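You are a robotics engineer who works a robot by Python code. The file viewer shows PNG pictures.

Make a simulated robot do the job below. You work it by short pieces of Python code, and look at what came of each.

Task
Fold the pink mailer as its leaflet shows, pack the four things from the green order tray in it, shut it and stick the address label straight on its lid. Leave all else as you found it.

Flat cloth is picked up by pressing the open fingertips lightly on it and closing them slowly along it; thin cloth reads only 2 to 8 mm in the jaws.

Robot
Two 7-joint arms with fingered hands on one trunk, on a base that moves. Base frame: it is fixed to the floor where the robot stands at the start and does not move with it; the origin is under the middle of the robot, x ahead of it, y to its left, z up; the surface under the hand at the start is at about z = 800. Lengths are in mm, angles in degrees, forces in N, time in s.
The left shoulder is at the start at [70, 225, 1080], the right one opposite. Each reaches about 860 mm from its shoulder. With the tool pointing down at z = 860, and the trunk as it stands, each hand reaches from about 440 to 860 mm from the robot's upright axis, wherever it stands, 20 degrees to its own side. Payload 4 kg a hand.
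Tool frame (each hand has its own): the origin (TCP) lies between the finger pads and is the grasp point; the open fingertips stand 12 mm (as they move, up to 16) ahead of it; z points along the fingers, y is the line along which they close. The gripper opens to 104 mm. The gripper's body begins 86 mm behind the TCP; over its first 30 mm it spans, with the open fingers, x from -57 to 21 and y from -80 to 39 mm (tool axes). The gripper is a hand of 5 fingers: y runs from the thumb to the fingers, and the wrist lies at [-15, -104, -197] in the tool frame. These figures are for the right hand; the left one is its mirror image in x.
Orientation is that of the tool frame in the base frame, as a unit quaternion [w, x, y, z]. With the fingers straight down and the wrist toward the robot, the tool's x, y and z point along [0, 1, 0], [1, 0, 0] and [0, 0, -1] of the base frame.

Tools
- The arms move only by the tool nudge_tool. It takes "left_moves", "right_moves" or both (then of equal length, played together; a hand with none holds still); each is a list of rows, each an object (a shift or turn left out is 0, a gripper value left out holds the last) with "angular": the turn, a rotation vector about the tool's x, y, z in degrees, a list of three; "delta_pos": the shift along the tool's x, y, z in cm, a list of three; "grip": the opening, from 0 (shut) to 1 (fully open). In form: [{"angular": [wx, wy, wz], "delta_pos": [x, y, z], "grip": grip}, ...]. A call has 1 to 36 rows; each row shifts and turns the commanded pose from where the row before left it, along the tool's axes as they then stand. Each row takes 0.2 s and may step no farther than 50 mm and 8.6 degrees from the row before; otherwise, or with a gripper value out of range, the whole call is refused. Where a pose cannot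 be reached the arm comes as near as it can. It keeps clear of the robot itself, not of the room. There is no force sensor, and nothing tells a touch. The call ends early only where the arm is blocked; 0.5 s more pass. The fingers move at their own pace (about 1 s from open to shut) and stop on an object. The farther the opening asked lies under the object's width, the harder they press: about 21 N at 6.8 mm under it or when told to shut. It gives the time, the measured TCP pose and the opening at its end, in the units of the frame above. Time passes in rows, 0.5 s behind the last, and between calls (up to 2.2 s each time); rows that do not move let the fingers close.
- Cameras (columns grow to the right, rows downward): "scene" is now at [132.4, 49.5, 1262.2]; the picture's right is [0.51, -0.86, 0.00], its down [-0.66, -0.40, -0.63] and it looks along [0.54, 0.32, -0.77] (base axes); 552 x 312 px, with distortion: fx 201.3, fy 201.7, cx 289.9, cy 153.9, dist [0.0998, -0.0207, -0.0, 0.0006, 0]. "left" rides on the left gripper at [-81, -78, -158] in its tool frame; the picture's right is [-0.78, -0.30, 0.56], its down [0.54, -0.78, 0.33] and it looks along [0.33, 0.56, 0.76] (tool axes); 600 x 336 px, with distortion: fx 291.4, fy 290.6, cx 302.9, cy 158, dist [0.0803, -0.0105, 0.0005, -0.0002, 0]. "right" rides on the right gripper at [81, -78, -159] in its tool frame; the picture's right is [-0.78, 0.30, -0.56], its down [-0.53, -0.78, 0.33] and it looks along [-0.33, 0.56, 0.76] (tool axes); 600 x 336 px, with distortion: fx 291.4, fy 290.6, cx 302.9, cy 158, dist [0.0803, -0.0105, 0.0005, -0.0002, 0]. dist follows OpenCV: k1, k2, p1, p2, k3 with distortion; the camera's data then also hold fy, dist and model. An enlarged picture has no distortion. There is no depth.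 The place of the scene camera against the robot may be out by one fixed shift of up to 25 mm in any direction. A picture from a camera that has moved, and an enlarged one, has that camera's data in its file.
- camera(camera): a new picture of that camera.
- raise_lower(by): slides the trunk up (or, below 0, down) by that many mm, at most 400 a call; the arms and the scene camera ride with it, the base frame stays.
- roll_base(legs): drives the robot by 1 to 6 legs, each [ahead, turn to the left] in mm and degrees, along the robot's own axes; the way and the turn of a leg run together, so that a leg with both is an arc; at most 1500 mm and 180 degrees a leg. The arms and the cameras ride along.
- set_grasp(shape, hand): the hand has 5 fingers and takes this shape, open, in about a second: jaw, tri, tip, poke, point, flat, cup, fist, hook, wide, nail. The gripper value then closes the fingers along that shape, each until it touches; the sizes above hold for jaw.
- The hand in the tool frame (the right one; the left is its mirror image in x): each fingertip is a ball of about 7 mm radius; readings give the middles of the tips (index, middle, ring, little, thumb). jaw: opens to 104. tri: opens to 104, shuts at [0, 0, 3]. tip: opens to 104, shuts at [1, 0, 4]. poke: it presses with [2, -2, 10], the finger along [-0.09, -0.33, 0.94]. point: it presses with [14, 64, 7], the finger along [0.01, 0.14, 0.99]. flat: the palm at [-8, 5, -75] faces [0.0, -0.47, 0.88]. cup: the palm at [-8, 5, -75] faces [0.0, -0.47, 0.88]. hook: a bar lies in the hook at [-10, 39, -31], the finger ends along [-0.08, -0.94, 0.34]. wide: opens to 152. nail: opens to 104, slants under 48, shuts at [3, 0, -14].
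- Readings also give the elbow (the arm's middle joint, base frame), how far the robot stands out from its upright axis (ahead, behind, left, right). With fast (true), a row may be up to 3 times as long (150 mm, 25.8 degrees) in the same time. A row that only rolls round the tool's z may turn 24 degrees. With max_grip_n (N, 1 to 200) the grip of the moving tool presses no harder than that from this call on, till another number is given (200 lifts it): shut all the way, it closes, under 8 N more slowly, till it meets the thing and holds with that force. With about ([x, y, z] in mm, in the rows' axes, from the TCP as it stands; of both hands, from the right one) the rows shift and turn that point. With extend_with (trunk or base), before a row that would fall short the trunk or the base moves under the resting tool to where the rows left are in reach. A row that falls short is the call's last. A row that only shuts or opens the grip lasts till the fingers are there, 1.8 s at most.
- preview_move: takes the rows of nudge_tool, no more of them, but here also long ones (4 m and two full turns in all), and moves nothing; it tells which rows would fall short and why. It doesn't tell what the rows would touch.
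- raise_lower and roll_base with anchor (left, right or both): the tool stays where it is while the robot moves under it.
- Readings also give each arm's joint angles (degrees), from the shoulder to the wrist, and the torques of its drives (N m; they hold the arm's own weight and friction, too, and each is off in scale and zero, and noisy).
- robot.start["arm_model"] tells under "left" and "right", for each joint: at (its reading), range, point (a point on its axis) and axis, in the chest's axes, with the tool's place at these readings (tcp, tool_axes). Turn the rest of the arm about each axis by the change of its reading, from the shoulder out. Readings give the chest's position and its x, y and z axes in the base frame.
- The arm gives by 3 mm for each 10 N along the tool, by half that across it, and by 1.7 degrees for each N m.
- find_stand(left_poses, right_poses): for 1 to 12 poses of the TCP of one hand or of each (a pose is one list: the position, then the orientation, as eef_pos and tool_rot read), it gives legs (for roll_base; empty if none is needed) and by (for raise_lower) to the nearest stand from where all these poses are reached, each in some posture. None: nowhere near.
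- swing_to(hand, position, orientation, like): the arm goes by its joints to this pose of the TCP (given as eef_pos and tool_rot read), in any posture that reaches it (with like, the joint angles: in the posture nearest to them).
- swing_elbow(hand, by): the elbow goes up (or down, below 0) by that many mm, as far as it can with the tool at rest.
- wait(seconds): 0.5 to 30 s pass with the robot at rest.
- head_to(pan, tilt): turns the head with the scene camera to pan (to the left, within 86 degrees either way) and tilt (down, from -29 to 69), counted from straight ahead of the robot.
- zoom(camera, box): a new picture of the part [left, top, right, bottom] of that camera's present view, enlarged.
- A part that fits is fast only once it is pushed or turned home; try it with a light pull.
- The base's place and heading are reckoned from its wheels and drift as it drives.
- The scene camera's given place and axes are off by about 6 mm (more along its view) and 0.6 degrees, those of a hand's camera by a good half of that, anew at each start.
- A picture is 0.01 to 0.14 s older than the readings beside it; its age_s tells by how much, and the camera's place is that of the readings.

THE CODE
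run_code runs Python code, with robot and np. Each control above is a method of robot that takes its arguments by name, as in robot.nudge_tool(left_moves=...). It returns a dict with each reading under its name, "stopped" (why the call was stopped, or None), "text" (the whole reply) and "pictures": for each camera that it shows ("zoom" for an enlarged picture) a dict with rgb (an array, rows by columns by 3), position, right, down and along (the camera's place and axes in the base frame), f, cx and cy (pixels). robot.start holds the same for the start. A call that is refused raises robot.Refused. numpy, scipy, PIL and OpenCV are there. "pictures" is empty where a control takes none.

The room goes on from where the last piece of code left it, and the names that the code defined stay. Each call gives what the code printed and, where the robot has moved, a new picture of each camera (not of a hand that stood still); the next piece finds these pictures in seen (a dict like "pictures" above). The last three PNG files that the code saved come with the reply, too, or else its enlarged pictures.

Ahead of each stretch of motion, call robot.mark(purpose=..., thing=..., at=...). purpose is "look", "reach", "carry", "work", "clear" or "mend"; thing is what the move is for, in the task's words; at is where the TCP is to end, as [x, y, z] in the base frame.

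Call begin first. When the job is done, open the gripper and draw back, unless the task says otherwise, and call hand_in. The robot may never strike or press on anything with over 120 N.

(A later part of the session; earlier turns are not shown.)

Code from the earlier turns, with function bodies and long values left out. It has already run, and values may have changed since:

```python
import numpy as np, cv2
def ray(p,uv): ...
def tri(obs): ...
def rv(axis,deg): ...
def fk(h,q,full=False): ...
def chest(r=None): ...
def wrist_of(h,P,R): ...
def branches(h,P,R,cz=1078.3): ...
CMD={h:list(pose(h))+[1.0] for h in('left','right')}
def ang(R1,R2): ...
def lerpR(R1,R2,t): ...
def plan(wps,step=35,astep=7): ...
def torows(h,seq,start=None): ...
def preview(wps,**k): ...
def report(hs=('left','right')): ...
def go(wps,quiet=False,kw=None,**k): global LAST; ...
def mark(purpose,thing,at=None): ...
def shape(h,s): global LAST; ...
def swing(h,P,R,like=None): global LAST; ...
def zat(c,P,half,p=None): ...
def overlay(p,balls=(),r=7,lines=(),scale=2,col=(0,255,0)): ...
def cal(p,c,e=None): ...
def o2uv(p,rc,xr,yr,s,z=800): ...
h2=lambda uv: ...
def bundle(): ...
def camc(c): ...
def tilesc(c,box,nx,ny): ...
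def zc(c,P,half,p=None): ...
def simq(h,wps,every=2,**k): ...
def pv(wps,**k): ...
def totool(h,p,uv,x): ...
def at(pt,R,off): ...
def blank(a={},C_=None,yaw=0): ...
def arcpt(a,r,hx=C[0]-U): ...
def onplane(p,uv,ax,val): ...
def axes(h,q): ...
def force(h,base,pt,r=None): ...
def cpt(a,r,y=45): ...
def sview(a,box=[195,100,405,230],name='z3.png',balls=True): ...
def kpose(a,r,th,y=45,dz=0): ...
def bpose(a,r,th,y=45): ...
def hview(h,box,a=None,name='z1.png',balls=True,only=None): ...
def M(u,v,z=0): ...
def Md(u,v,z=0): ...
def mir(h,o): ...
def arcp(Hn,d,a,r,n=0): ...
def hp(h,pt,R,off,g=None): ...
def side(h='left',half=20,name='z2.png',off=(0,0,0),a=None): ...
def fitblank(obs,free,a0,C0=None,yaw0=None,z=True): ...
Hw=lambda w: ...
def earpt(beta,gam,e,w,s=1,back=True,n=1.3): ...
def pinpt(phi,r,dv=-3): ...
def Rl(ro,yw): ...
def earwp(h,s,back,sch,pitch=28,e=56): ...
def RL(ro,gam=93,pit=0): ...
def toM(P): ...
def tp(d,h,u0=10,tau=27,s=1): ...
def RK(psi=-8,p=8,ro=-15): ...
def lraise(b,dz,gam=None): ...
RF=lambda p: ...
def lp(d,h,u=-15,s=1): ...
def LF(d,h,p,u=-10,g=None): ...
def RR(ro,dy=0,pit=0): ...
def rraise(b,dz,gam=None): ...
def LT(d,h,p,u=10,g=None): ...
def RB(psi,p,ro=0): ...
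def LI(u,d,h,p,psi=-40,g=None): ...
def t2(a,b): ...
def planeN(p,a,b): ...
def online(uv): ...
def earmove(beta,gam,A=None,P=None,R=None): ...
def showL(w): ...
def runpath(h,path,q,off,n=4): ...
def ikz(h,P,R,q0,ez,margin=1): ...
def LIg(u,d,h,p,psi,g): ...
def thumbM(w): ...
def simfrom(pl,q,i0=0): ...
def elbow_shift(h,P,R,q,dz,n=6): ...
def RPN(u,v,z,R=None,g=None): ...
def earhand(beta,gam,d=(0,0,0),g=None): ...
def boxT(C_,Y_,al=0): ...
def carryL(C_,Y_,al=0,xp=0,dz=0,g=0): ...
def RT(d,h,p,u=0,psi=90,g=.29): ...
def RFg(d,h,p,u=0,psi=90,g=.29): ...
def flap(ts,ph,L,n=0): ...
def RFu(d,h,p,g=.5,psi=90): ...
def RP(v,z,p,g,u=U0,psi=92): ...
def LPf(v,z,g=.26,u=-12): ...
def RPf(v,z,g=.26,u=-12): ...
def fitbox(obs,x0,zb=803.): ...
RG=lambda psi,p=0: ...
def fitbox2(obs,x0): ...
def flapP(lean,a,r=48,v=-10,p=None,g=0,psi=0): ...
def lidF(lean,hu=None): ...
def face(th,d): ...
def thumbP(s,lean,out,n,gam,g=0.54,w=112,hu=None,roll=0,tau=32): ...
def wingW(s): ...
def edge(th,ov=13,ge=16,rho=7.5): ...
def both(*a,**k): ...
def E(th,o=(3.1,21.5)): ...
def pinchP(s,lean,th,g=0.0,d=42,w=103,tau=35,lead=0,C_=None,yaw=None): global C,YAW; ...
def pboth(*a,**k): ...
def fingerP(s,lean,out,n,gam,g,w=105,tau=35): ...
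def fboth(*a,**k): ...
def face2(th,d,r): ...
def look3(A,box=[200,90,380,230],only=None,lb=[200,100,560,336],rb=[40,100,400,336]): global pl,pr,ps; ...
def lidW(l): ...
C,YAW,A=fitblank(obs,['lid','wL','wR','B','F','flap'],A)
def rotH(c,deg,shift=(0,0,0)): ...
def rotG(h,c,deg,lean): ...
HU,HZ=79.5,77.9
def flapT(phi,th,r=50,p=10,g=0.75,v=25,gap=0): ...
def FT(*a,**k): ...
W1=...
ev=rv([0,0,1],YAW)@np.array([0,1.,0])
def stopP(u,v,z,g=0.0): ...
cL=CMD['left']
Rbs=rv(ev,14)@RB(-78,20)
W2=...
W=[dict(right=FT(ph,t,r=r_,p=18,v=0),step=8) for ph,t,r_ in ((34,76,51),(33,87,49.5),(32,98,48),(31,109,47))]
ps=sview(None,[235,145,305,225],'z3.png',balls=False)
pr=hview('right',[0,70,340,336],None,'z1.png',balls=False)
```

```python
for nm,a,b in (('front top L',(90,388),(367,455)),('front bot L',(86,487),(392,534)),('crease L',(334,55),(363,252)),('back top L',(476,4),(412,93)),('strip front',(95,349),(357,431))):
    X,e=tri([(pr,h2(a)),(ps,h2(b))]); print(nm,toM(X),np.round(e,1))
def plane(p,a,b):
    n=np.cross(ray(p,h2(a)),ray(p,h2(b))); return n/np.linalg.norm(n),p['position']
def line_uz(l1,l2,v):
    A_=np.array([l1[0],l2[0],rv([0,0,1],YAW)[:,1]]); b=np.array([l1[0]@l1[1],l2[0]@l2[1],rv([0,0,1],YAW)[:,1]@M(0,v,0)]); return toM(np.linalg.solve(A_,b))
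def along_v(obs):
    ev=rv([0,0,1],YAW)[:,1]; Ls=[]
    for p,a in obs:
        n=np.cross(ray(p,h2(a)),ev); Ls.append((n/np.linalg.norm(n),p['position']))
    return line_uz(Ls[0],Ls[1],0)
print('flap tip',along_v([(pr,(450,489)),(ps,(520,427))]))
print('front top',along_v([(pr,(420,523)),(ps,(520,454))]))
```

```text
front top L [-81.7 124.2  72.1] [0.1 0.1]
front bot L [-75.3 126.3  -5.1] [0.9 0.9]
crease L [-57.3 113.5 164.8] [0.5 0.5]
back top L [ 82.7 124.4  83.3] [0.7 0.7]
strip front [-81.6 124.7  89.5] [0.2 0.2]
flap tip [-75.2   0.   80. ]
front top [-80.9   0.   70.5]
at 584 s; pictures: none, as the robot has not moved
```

```python
W=[dict(right=FT(ph,t,r=r_,p=18,v=0),step=7) for ph,t,r_ in ((29.5,112,47),(25,112,46.5),(21,111,46))]
go(W)
A.update(lid=68,B=89,flap=103)
C=C+[3,0,0]
look3(A,box=[225,125,355,235],lb=[180,60,600,336],rb=[0,70,440,336],only=['flap','lid','F','B'])
```

```text
right P [539.9  -5.1 909.9] err [ 0.7 -0.   3.8] rot err [ 0.4 -0.2 -0. ] w 77.8 q [ 42.   20.6 -75.6 120.9  -7.7 -97.3  75.5]
t 585.6 chest [  69.    -0.7 1220.7] stopped None
[array([  6.5,   5.6, 117.9]), array([  6.8, -11.1, 117.3]), array([  7.1, -28. , 121.8]), array([  1.1, -42.1, 135.4]), array([-80.5,   0.3,  90.4])]
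[array([87.6, -1.3, 58.2]), array([102.7,   4.6,  54. ]), array([121.9,   7.1,  52.2]), array([136.9,  13.1,  60.8]), array([93.2,  6.1, 58.1])]
at 586 s; pictures: scene, right, z3.png, z2.png, z1.png
```

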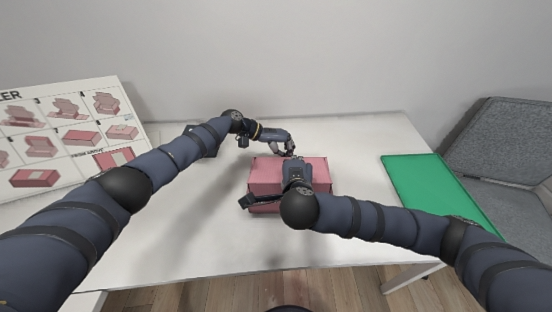

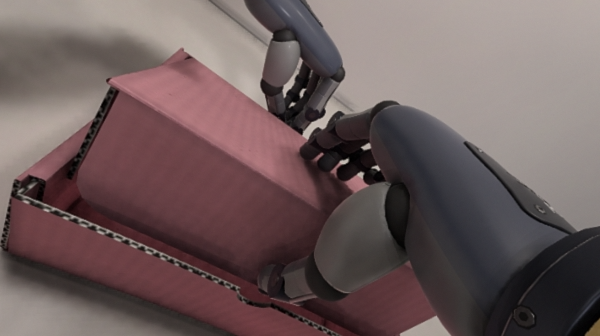

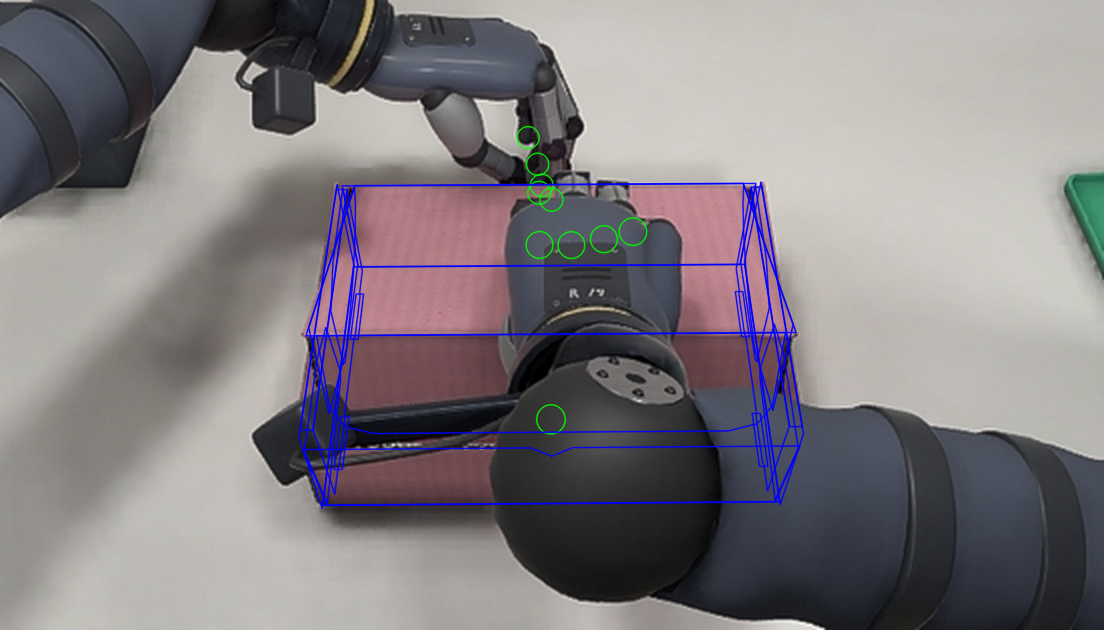

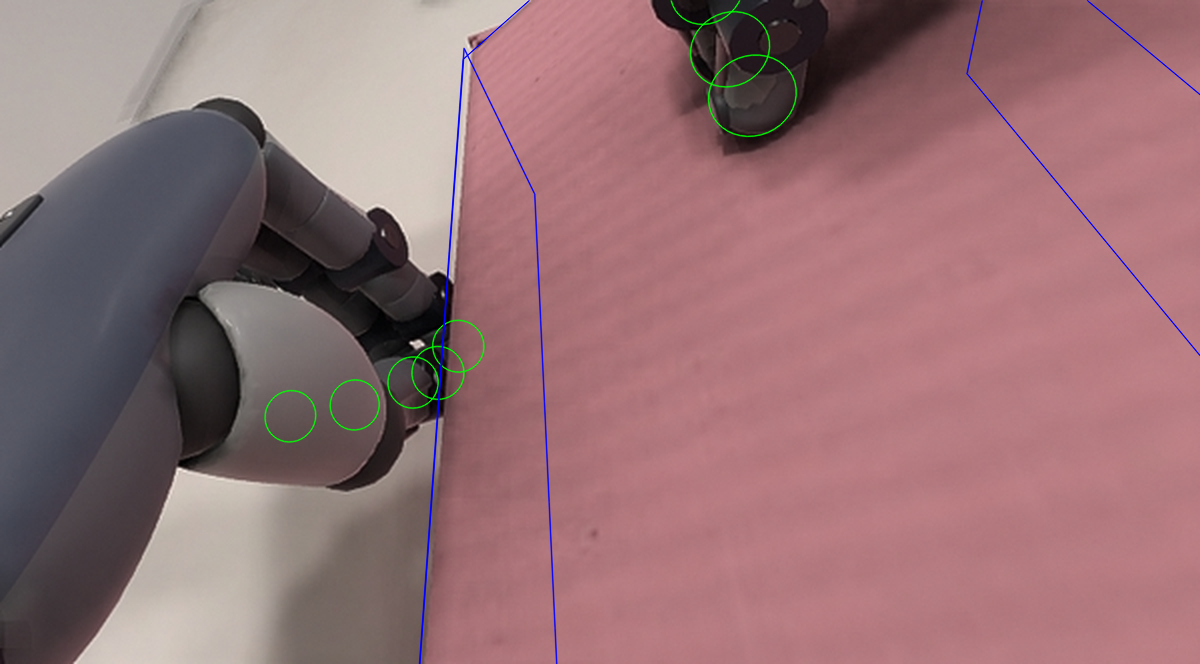

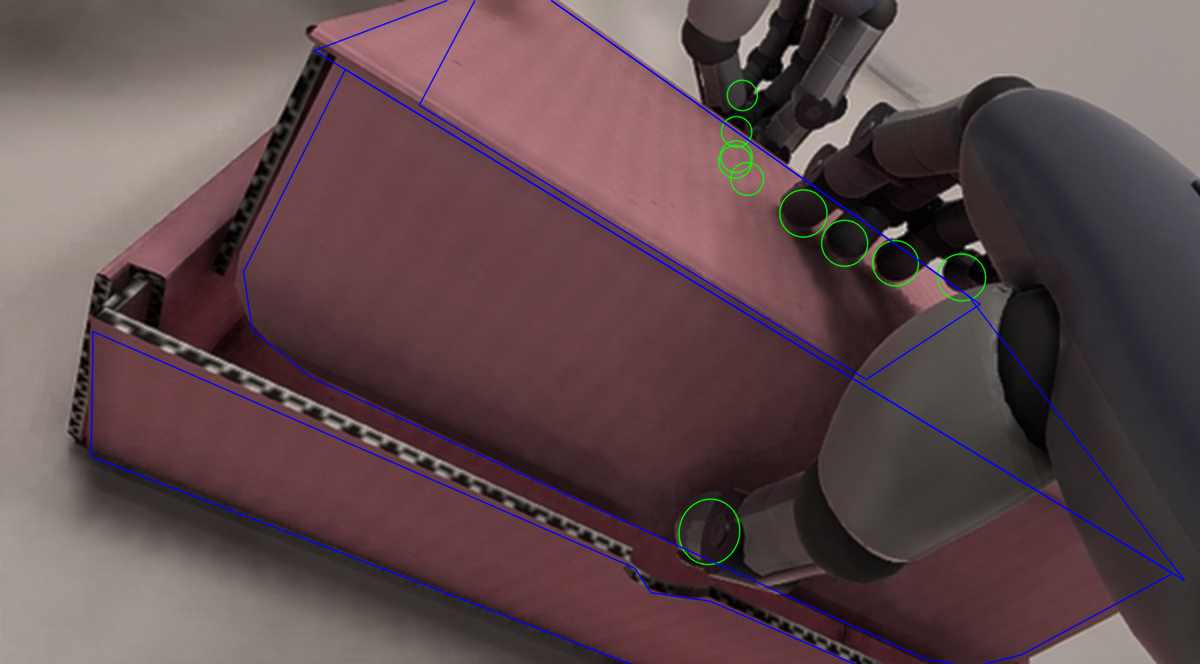

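```python
HU=81.5
def lidPress(phi,p,g,w=84.4,dz=-3.5,v=0):
    a=np.radians(phi); R=RB(0,p)
    return (M(HU-w*np.cos(a)+9*np.sin(a),v,HZ+w*np.sin(a)+9*np.cos(a)+dz)-R@np.array([0,7+52*g,3.7]),R,g)
print(lidPress(21.8,18,0.75)[0],CMD['right'][0])
W=[dict(right=lidPress(18.5,16,0.75),step=3),dict(right=lidPress(14,12,0.86),n=3),dict(right=lidPress(8,9,0.95),step=5),dict(right=lidPress(3,8,0.95),step=4)]
for P,R,g in plan(W)['right']: print(toM(P+R@np.array([0,-(7.5+52*g),2.4])),toM(P+R@np.array([0,7+52*g,3.7])))
mark('work','lid of the mailer',lidPress(-1,8,0.95)[0])
go(W)
A.update(lid=86,B=89,flap=92)
look3(A,box=[225,125,355,235],lb=[180,0,600,336],rb=[0,50,440,336],only=['flap','lid','F','B'])
```

```text
[539.8  -5.1 905.8] [539.3  -5.  906.1]
[-83.7   0.   86.3] [  5.1   0.  112.1]
[-85.   -0.   85.5] [  4.3  -0.  109.7]
[-90.   -0.   84.6] [  3.5  -0.  107.8]
[-95.1   0.   83.9] [  2.6   0.  105.7]
[-100.2    0.    83.2] [  1.8  -0.  103.6]
[-106.6    0.    80.9] [ 0.5  0.  99.4]
[-112.9    0.    78.6] [-0.8 -0.  95.1]
[-113.8    0.    76. ] [-1.6  0.  91.4]
[-114.7    0.    73.3] [-2.3  0.  87.8]
right P [522.9  -4.3 889. ] err [3.4 0.9 3. ] rot err [ 0.5 -1.1 -0.5] w 97.2 q [ 40.9  19.9 -72.9 119.9   0.9 -99.   74.4]
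t 587.9 chest [  69.2   -0.7 1220.8] stopped None
[array([ 0.7,  7.3, 92.1]), array([  3.1, -10.7,  92.8]), array([  0.4, -27.6,  95.3]), array([ -3.1, -42.7, 113. ]), array([-111.2,    0.8,   75.2])]
[array([87.4, -1.5, 58. ]), array([102.6,   4.4,  53.8]), array([121.7,   6.9,  52. ]), array([136.7,  12.9,  60.6]), array([93.1,  5.9, 57.9])]
at 588 s; pictures: scene, right, z3.png, z2.png, z1.png
```

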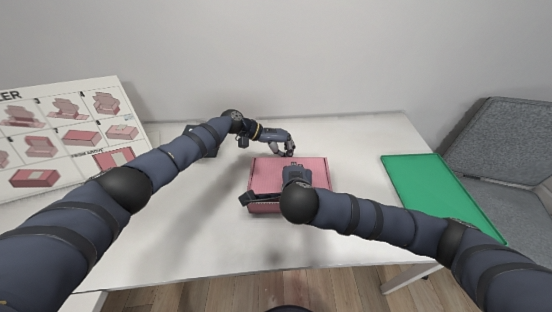

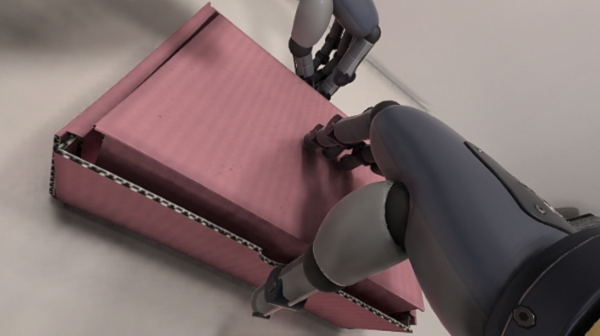

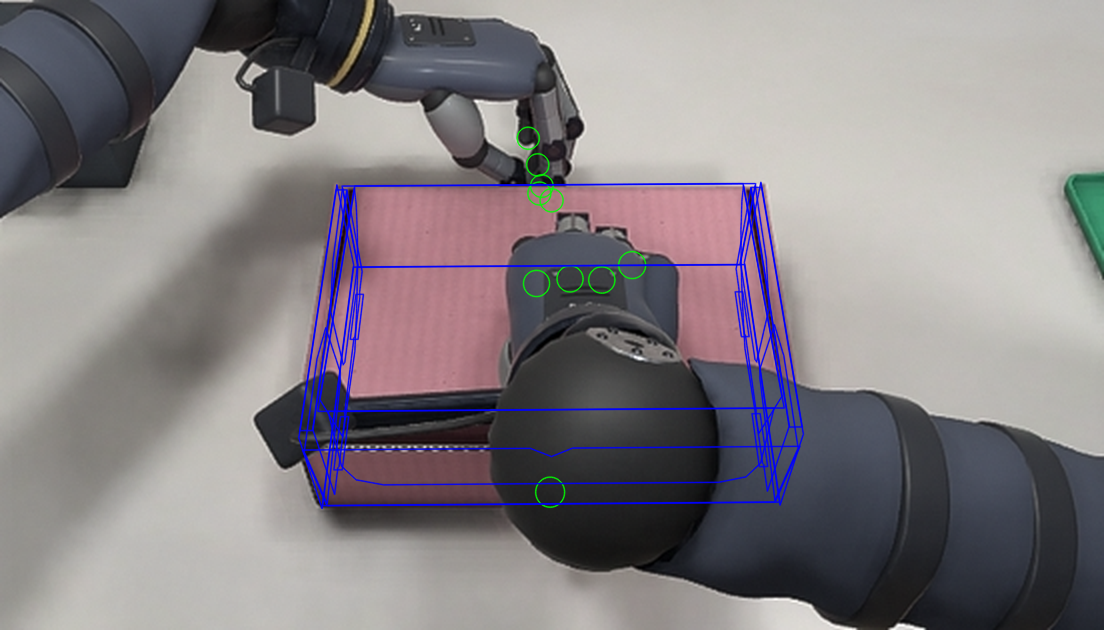

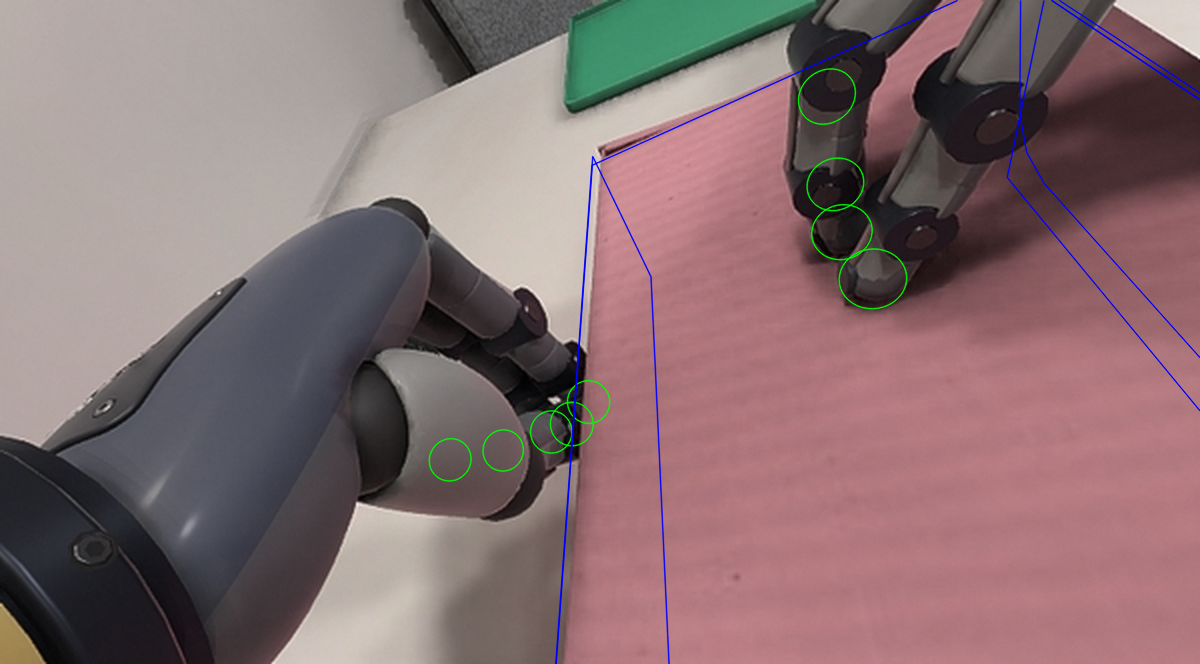

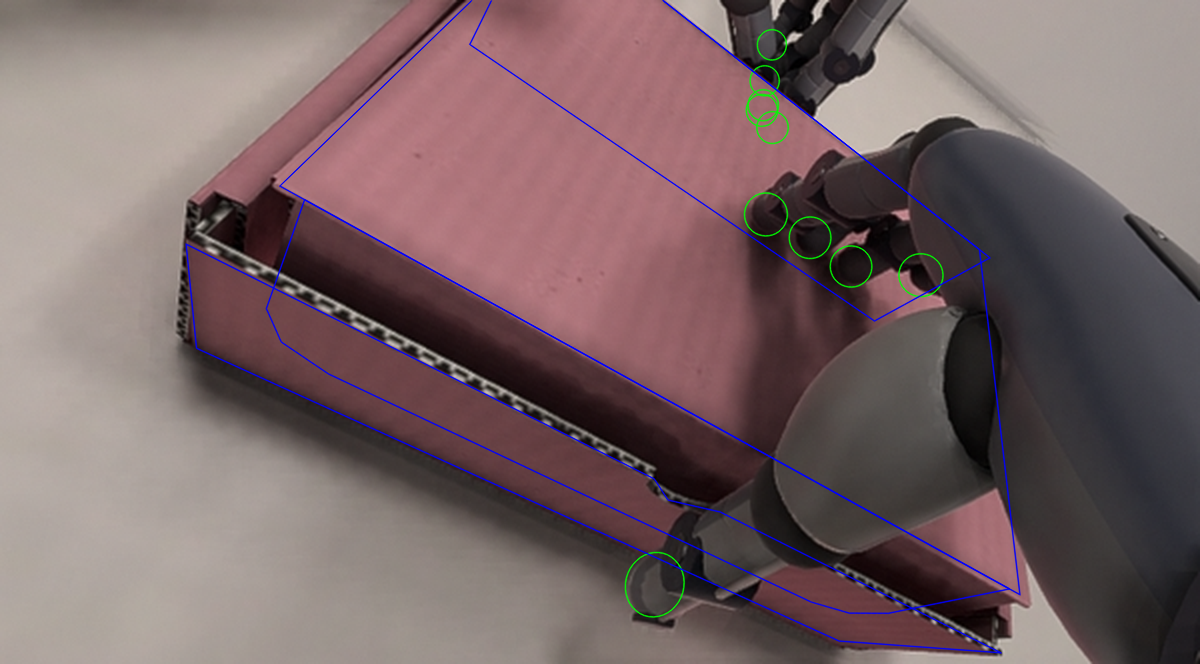

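```python
go([dict(right=lidPress(-2.5,8,0.95),step=2.5)])
A.update(lid=91,B=89,flap=88)
look3(A,box=[225,125,355,235],lb=[180,0,600,336],rb=[0,30,440,336],only=['flap','lid','F','B'])
```

```text
right P [521.5  -6.1 883. ] err [ 2.9 -0.9  5.1] rot err [ 0.5 -1.1 -0.5] w 96.8 q [ 40.2  20.1 -73.3 119.3   0.1 -98.   74.7]
t 589.2 chest [  69.1   -0.7 1220.8] stopped None
[array([-0.7,  5.4, 85.2]), array([ -2. , -12.1,  85.3]), array([ -1.1, -29.5,  89.3]), array([ -4.5, -44.6, 107. ]), array([-112.6,   -1. ,   69.2])]
[array([87.4, -1.4, 58.1]), array([102.5,   4.5,  53.9]), array([121.7,   7.1,  52.1]), array([136.7,  13. ,  60.7]), array([93.,  6., 58.])]
at 589 s; pictures: scene, right, z3.png, z2.png, z1.png
```

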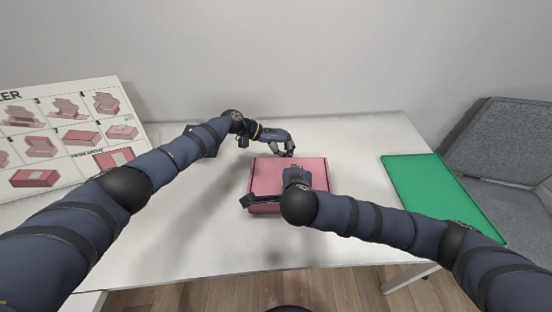

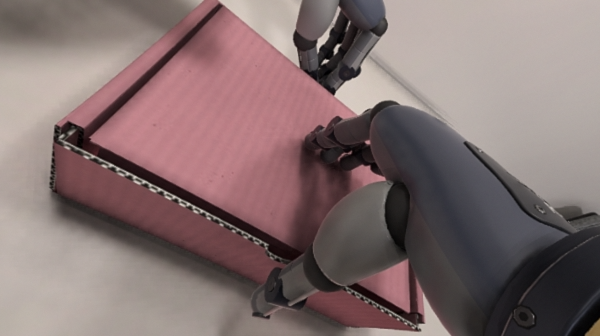

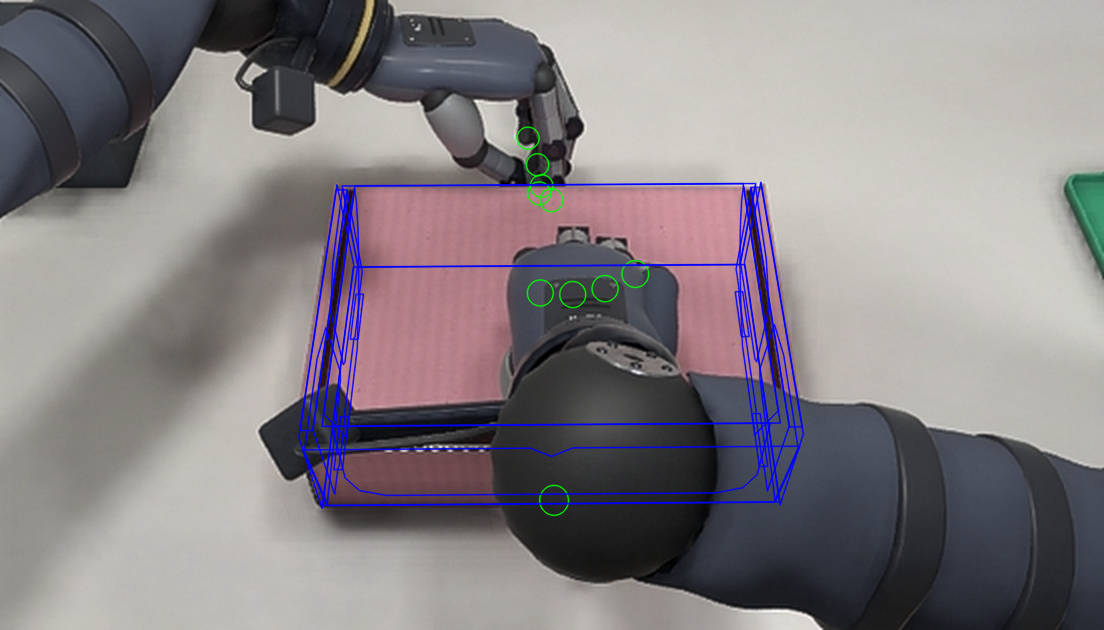

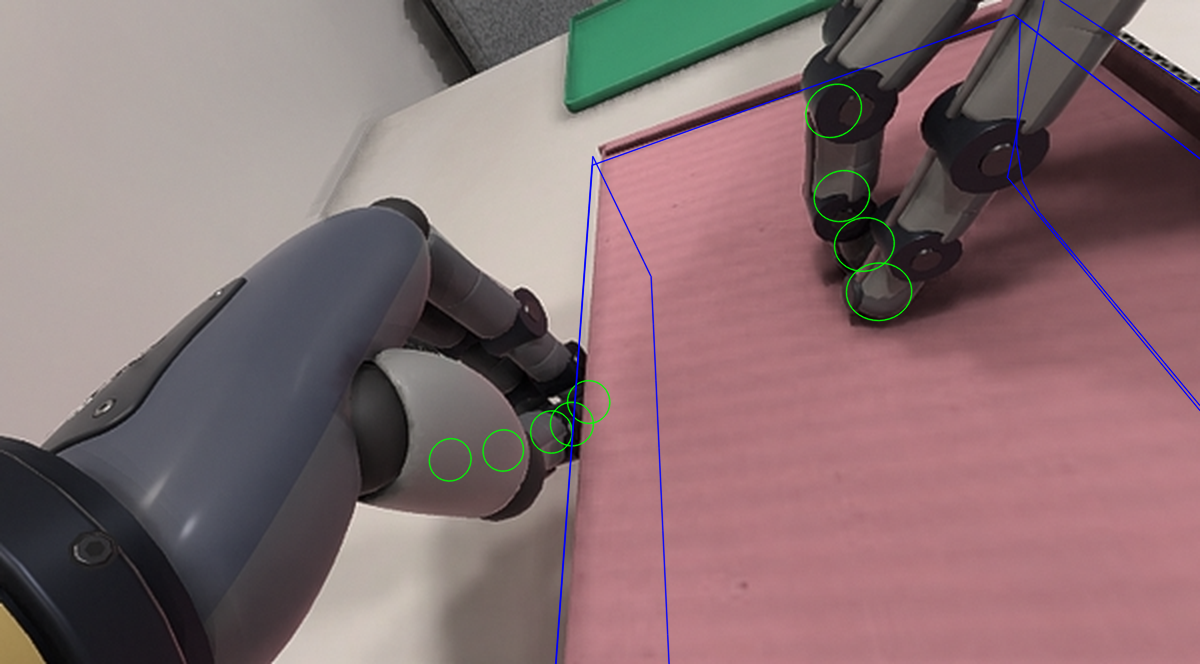

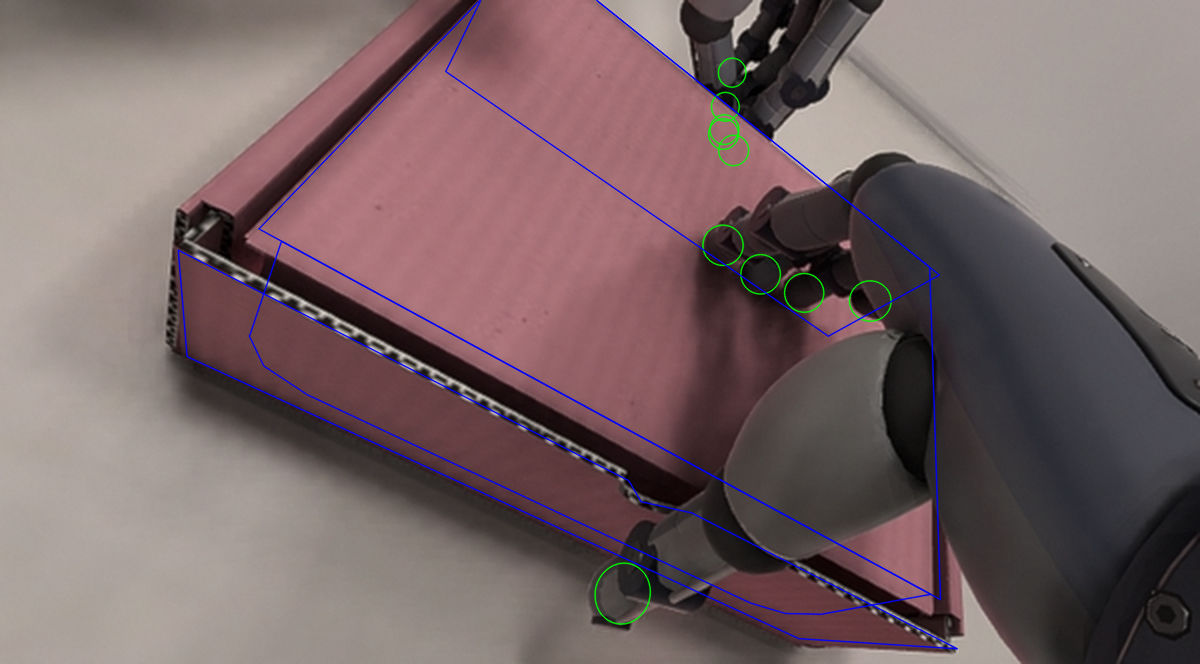

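```python
cR=CMD['right']
mark('clear','lid of the mailer',cR[0]+[0,0,28])
go([dict(right=(cR[0]+[1,0,10],cR[1],None),step=4),dict(right=(cR[0]+[1,0,28],cR[1],None),step=10)])
look3(A,box=[225,125,355,235],lb=[180,0,600,336],rb=[0,30,440,336],only=['flap','lid','F','B'])
```

```text
right P [520.6  -5.8 907.8] err [ 0.9 -0.5  1.9] rot err [ 0.5 -0.4 -0.3] w 97.6 q [  42.7   19.4  -71.5  121.5    3.6 -101.8   73.7]
t 590.6 chest [  69.4   -0.7 1220.5] stopped None
[array([ -1.6,   5.9, 109.2]), array([ -1.3, -12. , 109.7]), array([ -1.8, -28.9, 113.4]), array([ -5. , -44. , 131.1]), array([-113.7,   -0.8,   94.7])]
[array([87.6, -1.4, 57.9]), array([102.7,   4.5,  53.7]), array([121.9,   7. ,  51.9]), array([136.9,  13. ,  60.5]), array([93.2,  6. , 57.8])]
at 591 s; pictures: scene, right, z3.png, z2.png, z1.png
```

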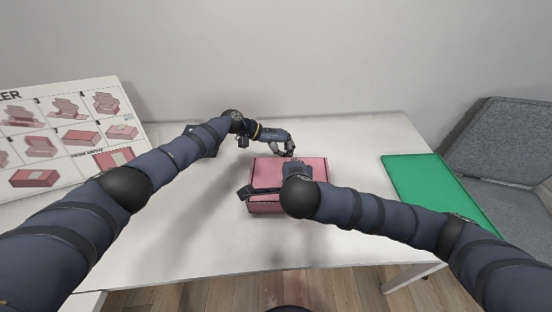

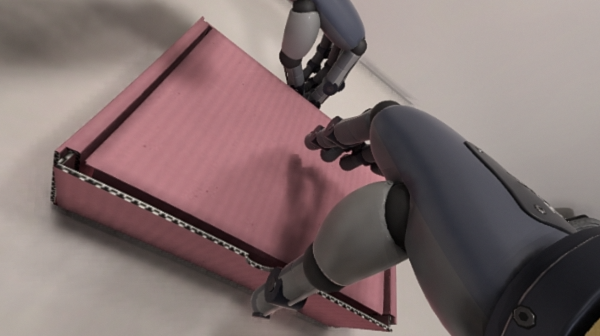

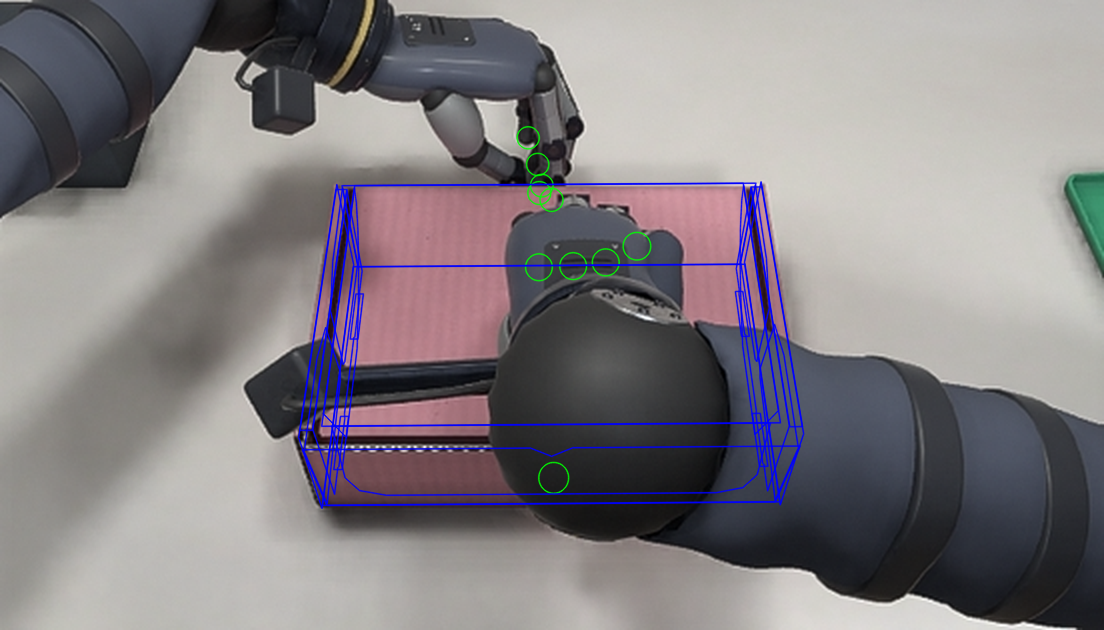

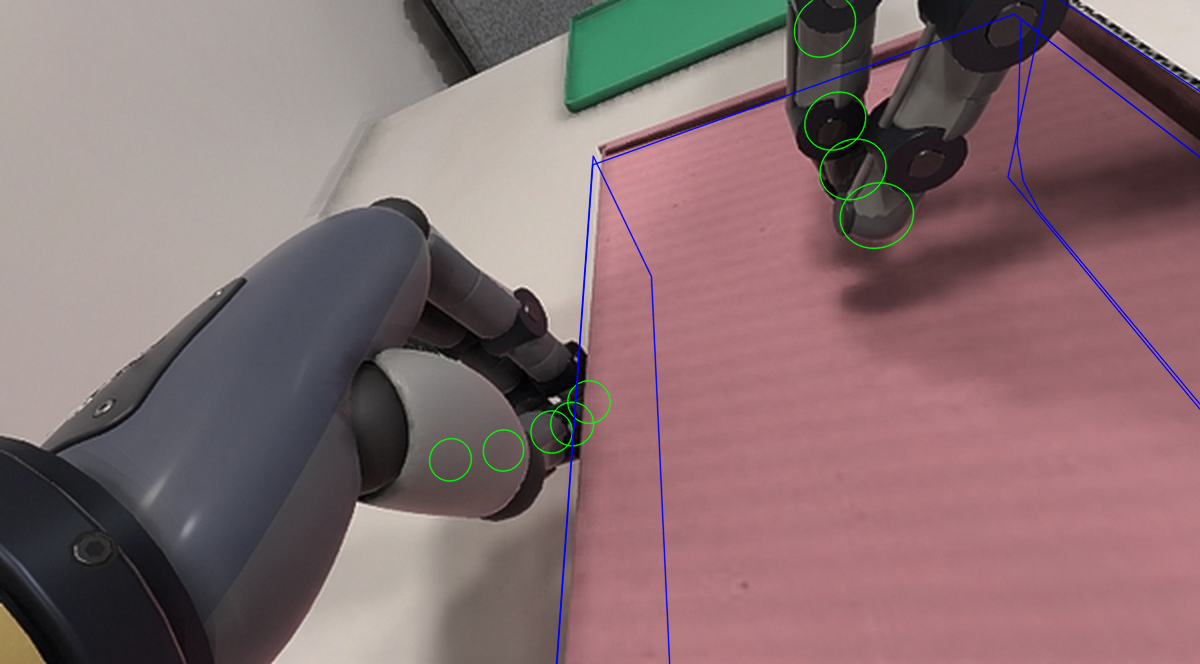

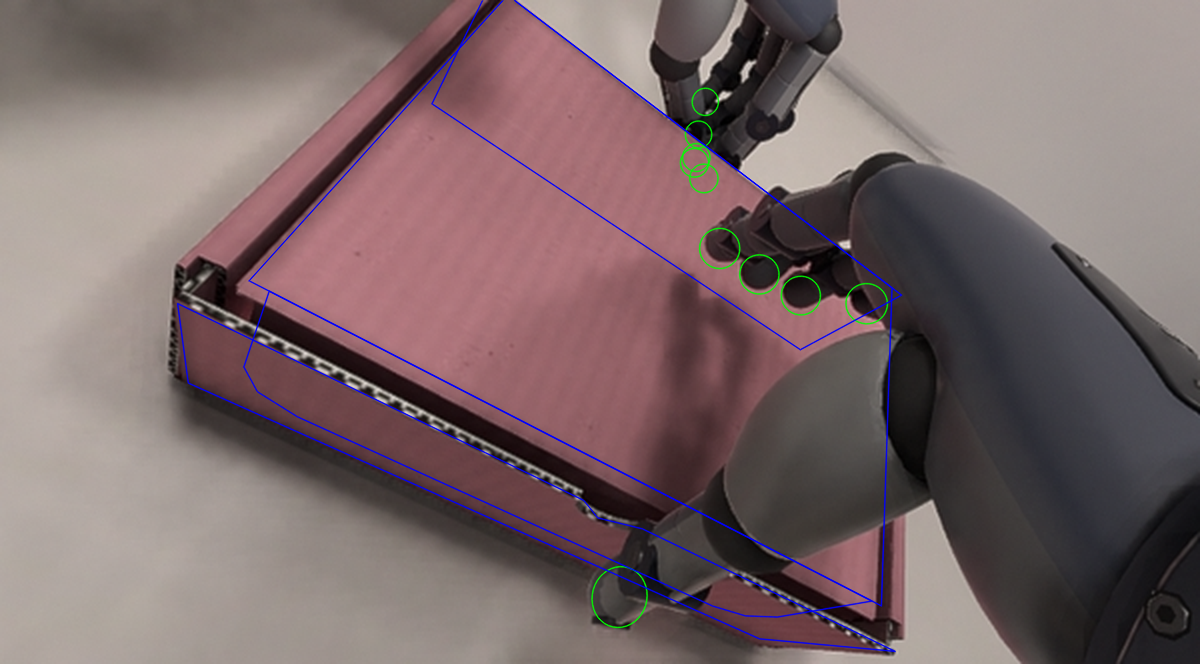

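```python
cL=CMD['left']
for psi in (0,-15):
  Rl=RG(psi,66)
  W=[dict(left=(cL[0]+[10,3,25],cL[1],None),step=18),dict(left=(cL[0]+[5,40,85],lerpR(cL[1],RG(-30,25),0.3),0.1),step=35),
   dict(left=(np.array([640,190,955]),RG(-25,30),0.3),step=40,astep=8),dict(left=(np.array([625,315,915]),RG(psi-3,58),0.35),step=40,astep=8),dict(left=(np.array([650,339,885]),Rl,0.35),step=25),
   dict(left=(np.array([703,339,879]),Rl,0.35)),dict(left=(np.array([660,330,935]),Rl,0)),dict(left=(np.array([560,150,945]),Rl,0)),dict(left=(np.array([533,-22,900]),Rl,0))]
  simq('left',W,3); print()
```

```text
0 [675.5   4.8 872.4] [ 59.9  18.6 -66.   53.7 112.5 -58.7 -58.3] e0 elb [ 419.   312.2 1068.2]
3 [677.2  31.  924.9] [ 61.5  29.9 -67.4  73.  105.8 -48.5 -40.5] e0 elb [ 402.4  372.6 1086.7]
6 [663.7  92.2 948.3] [ 58.6  46.4 -69.   96.2  81.5 -31.8  -8.9] e0 elb [ 348.7  450.4 1101.4]
9 [645.9 165.6 953.3] [ 37.2  55.5 -50.4 112.6  37.6 -32.   28.6] e0 elb [ 270.1  487.2 1069.3]
12 [634. 240. 939.] [  3.5  49.4 -21.1 116.7   2.  -24.7  44.8] e0 elb [ 171.3  470.1 1002.2]
15 [625. 315. 915.] [-12.5  22.6   3.8 107.9 -15.7  -0.7  38.7] e0 elb [ 93.2 352.4 919.4]
18 [676.5 339.  882. ] [ -1.7  12.7   8.9  87.3 -17.8  17.9  31.5] e0 elb [149.6 299.9 899. ]
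21 [674.3 333.  916.3] [ -2.8  14.6   7.6  94.6 -17.4  11.3  33.2] e0 elb [143.4 309.7 901.3]
24 [626.7 270.  938.3] [-11.3   7.4   5.3 109.4 -20.7   5.   29.6] e0 elb [ 95.  268.7 896.1]
27 [576.7 180.  943.3] [-20.3  -6.6  -1.2 118.1 -27.6   5.7  21.4] e0 elb [ 44.2 186.  906.3]
30 [551.   92.7 930. ] [-26.9 -21.6  -7.3 115.  -33.6  14.3  11.3] e0 elb [ 18.7 100.3 938.8]
33 [537.5   6.7 907.5] [-27.3 -22.  -19.5 104.5   4.   22.4 -32.8] e0 elb [ 17.   94.4 942.2]
34 [533. -22. 900.] [-26.3 -22.  -23.3 100.1  11.4  26.5 -41.5] e0 elb [ 21.7  93.3 940.7]

0 [675.5   4.8 872.4] [ 59.9  18.6 -66.   53.7 112.5 -58.7 -58.3] e0 elb [ 419.   312.2 1068.2]
3 [677.2  31.  924.9] [ 61.5  29.9 -67.4  73.  105.8 -48.5 -40.5] e0 elb [ 402.4  372.6 1086.7]
6 [663.7  92.2 948.3] [ 58.6  46.4 -69.   96.2  81.5 -31.8  -8.9] e0 elb [ 348.7  450.4 1101.4]
9 [645.9 165.6 953.3] [ 37.2  55.5 -50.4 112.6  37.6 -32.   28.6] e0 elb [ 270.1  487.2 1069.3]
12 [632.5 252.5 935. ] [  1.3  52.7 -19.4 112.4   9.3 -12.2  40.1] e0 elb [ 162.7  482.5 1015.7]
15 [637.5 327.  900. ] [-7.9 37.7 -4.7 93.6  4.7 19.8 32.1] e0 elb [123.2 424.8 958.4]
18 [703. 339. 879.] [  6.8  32.5 -10.3  74.    2.5  29.3  31.7] e0 elb [192.2 398.7 945. ]
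21 [660. 330. 935.] [-4.1 36.2 -3.6 93.8  4.5 18.9 32.1] e0 elb [140.3 417.9 952.8]
24 [610. 240. 940.] [-12.8  24.9  -3.2 109.3  -0.1  10.4  24.2] e0 elb [ 92.2 362.3 924. ]
27 [560. 150. 945.] [-20.2  12.2  -8.5 119.3  -7.    6.   15.7] e0 elb [ 46.5 291.  910.4]
30 [546.5  64.  922.5] [-21.9  -1.1 -15.7 114.6 -13.8   9.4   7.2] e0 elb [ 34.2 212.6 907.4]
33 [533. -22. 900.] [-24.1 -13.8 -20.5 105.4 -19.   16.4  -1.4] e0 elb [ 26.3 138.7 921.9]
at 591 s; pictures: none, as the robot has not moved
```

```python
ch=chest()
for back in (0,80):
  for nm,P in (('pre',[650,339,885]),('grasp',[703,339,879]),('mid',[590,170,940]),('lay',[533,-22,900])):
    for ez in (960,1020,1080,1140):
        q,e=ikz('left',np.array(P)-ch+[back,0,0],RG(0,66),np.array([50,40,-100,100,-90,-70,120.]),ez-ch[2])
        print(back,nm,ez,q,'e%.0f'%e,fk('left',q,True)[2][3]+ch-[back,0,0])
  print()
```

```text
0 pre 960 [  -4.1   39.2  -19.    92.4 -111.6  -31.6  148. ] e0 [139.5 427.8 960.3]
0 pre 1020 [  9.8  54.  -47.3  92.4 -90.4 -49.9 142.5] e0 [ 187.8  482.5 1020.2]
0 pre 1080 [ 38.6  60.4 -89.   92.4 -75.6 -67.5 145.1] e0 [ 252.3  501.1 1080. ]
0 pre 1140 [  71.6   52.4 -137.    92.4  -58.4  -86.7  153.4] e0 [ 335.8  477.3 1139.8]
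0 grasp 960 [   7.7   38.1  -26.4   81.7 -111.7  -32.1  151. ] e0 [192.7 420.7 960.3]
0 grasp 1020 [ 23.3  50.5 -57.9  81.7 -88.5 -49.5 146.3] e0 [ 237.3  468.  1020.1]
0 grasp 1080 [ 48.7  53.9 -97.7  81.7 -71.6 -66.1 149.8] e0 [ 295.7  479.1 1080. ]
0 grasp 1140 [  74.4   44.3 -141.    81.7  -51.5  -84.   159.8] e0 [ 371.   445.5 1139.7]
0 mid 960 [  4.5  40.  -48.6 115.5 -79.5 -54.9 103.6] e0 [173.1 424.9 960.2]
0 mid 1020 [ 29.5  48.7 -80.1 115.5 -70.  -75.1 109.6] e0 [ 256.7  459.2 1020.1]
0 mid 1080 [  55.8   46.8 -112.2  115.5  -60.1  -92.1  117.6] e0 [ 333.1  451.9 1079.9]
0 mid 1140 [  76.1   35.8 -138.9  115.5  -46.6 -108.1  129.5] e0 [ 402.9  406.3 1139.8]
0 lay 960 [  36.9   15.6 -101.4  100.   -67.9  -98.1   99.4] e0 [330.2 293.7 960. ]
0 lay 1020 [  53.5    9.2 -120.8  100.   -50.6 -114.   109.2] e0 [ 397.3  260.2 1017.3]
0 lay 1080 [  53.6    9.2 -120.9  100.1  -50.5 -114.   109.3] e0 [ 397.7  260.2 1017.7]
0 lay 1140 [  53.8    9.2 -121.   100.1  -50.4 -114.   109.4] e1 [ 398.1  260.2 1018.2]

80 pre 960 [  12.7   36.4  -27.5   77.3 -113.1  -30.4  152.7] e0 [136.  412.8 960.3]
80 pre 1020 [ 27.8  48.3 -59.4  77.3 -88.3 -47.4 147.6] e0 [ 176.7  459.2 1020.1]
80 pre 1080 [ 51.2  51.4 -97.7  77.3 -70.8 -63.3 151.2] e0 [ 230.   469.7 1080. ]
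80 pre 1140 [  74.7   42.5 -139.5   77.3  -50.5  -80.3  161.1] e0 [ 298.4  437.5 1139.8]
80 grasp 960 [  22.6   30.5  -28.6   62.9 -125.6  -29.3  163.9] e0 [186.6 383.4 960.4]
80 grasp 1020 [ 37.3  41.6 -65.7  62.9 -90.9 -45.8 155.1] e0 [ 222.8  429.8 1020.1]
80 grasp 1080 [  57.7   42.8 -105.6   62.9  -67.5  -61.6  158.8] e0 [ 272.1  434.2 1079.9]
80 grasp 1140 [  75.2   32.8 -146.    62.9  -42.6  -76.4  169.9] e0 [ 329.2  393.2 1132.4]
80 mid 960 [ 16.8  36.  -50.1 103.3 -74.4 -50.2 105.9] e0 [151.5 405.6 960.1]
80 mid 1020 [ 36.4  43.5 -77.2 103.3 -65.  -67.  113.2] e0 [ 213.   437.2 1020. ]
80 mid 1080 [  57.4   43.2 -104.9  103.3  -55.4  -81.   121.5] e0 [ 270.4  436.  1080. ]
80 mid 1140 [  75.7   35.8 -130.2  103.3  -43.5  -93.8  132.4] e0 [ 323.9  404.9 1139.9]
80 lay 960 [ 36.4  14.7 -89.6  90.6 -67.2 -84.  102.9] e0 [252.1 288.7 960. ]
80 lay 1020 [  53.4   11.7 -111.3   90.6  -50.1  -99.3  112.1] e0 [ 317.4  272.6 1019.9]
80 lay 1080 [  67.     3.7 -129.7   90.6  -31.1 -110.1  125.1] e0 [ 358.3  230.  1079.8]
80 lay 1140 [  73.3   -2.5 -139.1   90.6  -18.9 -114.   134.3] e0 [ 370.2  196.8 1111.8]
at 591 s; pictures: none, as the robot has not moved
```

```python
Rl=RG(0,66)
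W=[dict(left=(cL[0]+[10,3,25],cL[1],None),step=18),dict(left=(cL[0]+[5,35,85],lerpR(cL[1],RG(-20,8),0.35),0.1),step=35,astep=8),
   dict(left=(np.array([660,150,965]),RG(-15,8),0.3),step=40,astep=8.4),dict(left=(np.array([640,260,965]),RG(22,25),0.35),step=40,astep=8.4),
   dict(left=(np.array([635,320,925]),RG(18,54),0.35),step=40,astep=8.4),dict(left=(np.array([645,339,895]),RG(5,64),0.35),step=25,astep=8)]
simq('left',W,2); r=pv(W)
```

```text
0 [675.5   4.8 872.4] [ 59.9  18.6 -66.   53.7 112.5 -58.7 -58.3] e0 elb [ 419.   312.2 1068.2]
2 [678.9  17.  904.9] [ 62.   24.7 -68.   65.1 107.6 -52.8 -44.5] e0 elb [ 414.3  345.4 1083.2]
4 [675.5  38.3 944.9] [ 66.5  33.7 -72.8  82.3  91.9 -44.6 -15.6] e0 elb [ 403.1  391.2 1112.4]
6 [670.4  75.6 951.6] [ 66.8  40.5 -74.   94.   70.9 -44.2  12. ] e0 elb [ 383.6  423.7 1122. ]
8 [665.2 112.8 958.3] [ 65.4  44.6 -72.3 102.7  52.8 -52.   34.2] e0 elb [ 367.7  442.1 1122.9]
10 [660. 150. 965.] [ 64.6  46.7 -71.2 108.7  40.8 -63.3  49.9] e0 elb [ 358.8  451.5 1123.8]
12 [652. 194. 965.] [ 59.4  50.8 -69.9 116.   24.  -71.2  66.8] e0 elb [ 334.9  467.9 1113.1]
14 [644. 238. 965.] [ 54.8  52.7 -69.7 120.   10.2 -81.3  80.4] e0 elb [ 319.   475.1 1102.6]
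16 [638.8 275.  955. ] [ 49.   55.8 -72.5 121.2  -7.3 -82.9  91. ] e0 elb [ 295.1  486.3 1093.2]
18 [636.2 305.  935. ] [ 41.6  59.3 -77.7 117.3 -32.2 -77.8 104.2] e0 elb [ 265.5  498.  1085.3]
20 [638.3 326.3 915. ] [ 37.6  60.9 -81.7 108.7 -52.1 -73.1 119.4] e0 elb [ 250.   503.  1081.8]
22 [645. 339. 895.] [ 36.6  61.2 -85.1  98.  -68.8 -68.5 136.3] e0 elb [ 245.9  503.6 1080. ]
23 rows; every row is in reach
at 591 s; pictures: scene
```

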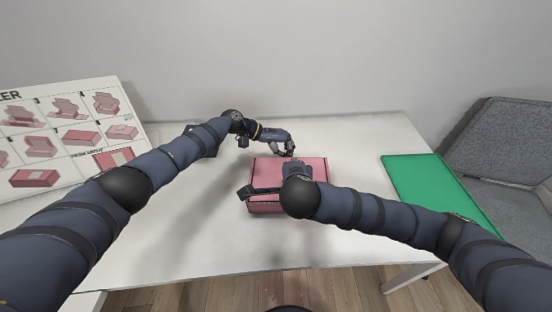

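```python
cR=CMD['right']; Rw=RB(22,10); Pw=M(0,-165,165)
W[0]['right']=(cR[0]+[0,-3,18],cR[1],None)
W[1]['right']=(cR[0]+[15,-60,50],lerpR(cR[1],Rw,0.4),0.6)
W[2]['right']=(Pw,Rw,0.1)
r=pv(W)
mark('reach','address label',np.array([703,339,879]))
go(W)
ps=sview(None,[165,105,365,235],'z3.png',balls=False)
pl=hview('left',[200,40,600,336],None,'z2.png',balls=True)
pr=hview('right',[0,0,600,336],None,'z1.png',balls=False)
```

```text
23 rows; every row is in reach
left P [647.2 335.4 895.4] err [ 2.2 -3.6  0.4] rot err [-0.1  0.3 -0. ] w 36.1 q [ 42.4  60.7 -92.5  97.8 -66.6 -70.7 137.2]
right P [ 579.3 -170.   968. ] err [-0.1 -0.3  0.6] rot err [ 0.1 -0.1 -0.4] w 9.8 q [ 45.   56.3 -53.  125.7  39.6 -63.8  41.7]
t 595.5 chest [  68.6    0.2 1222.5] stopped None
at 596 s; pictures: scene, right, left, z3.png, z2.png, z1.png
```

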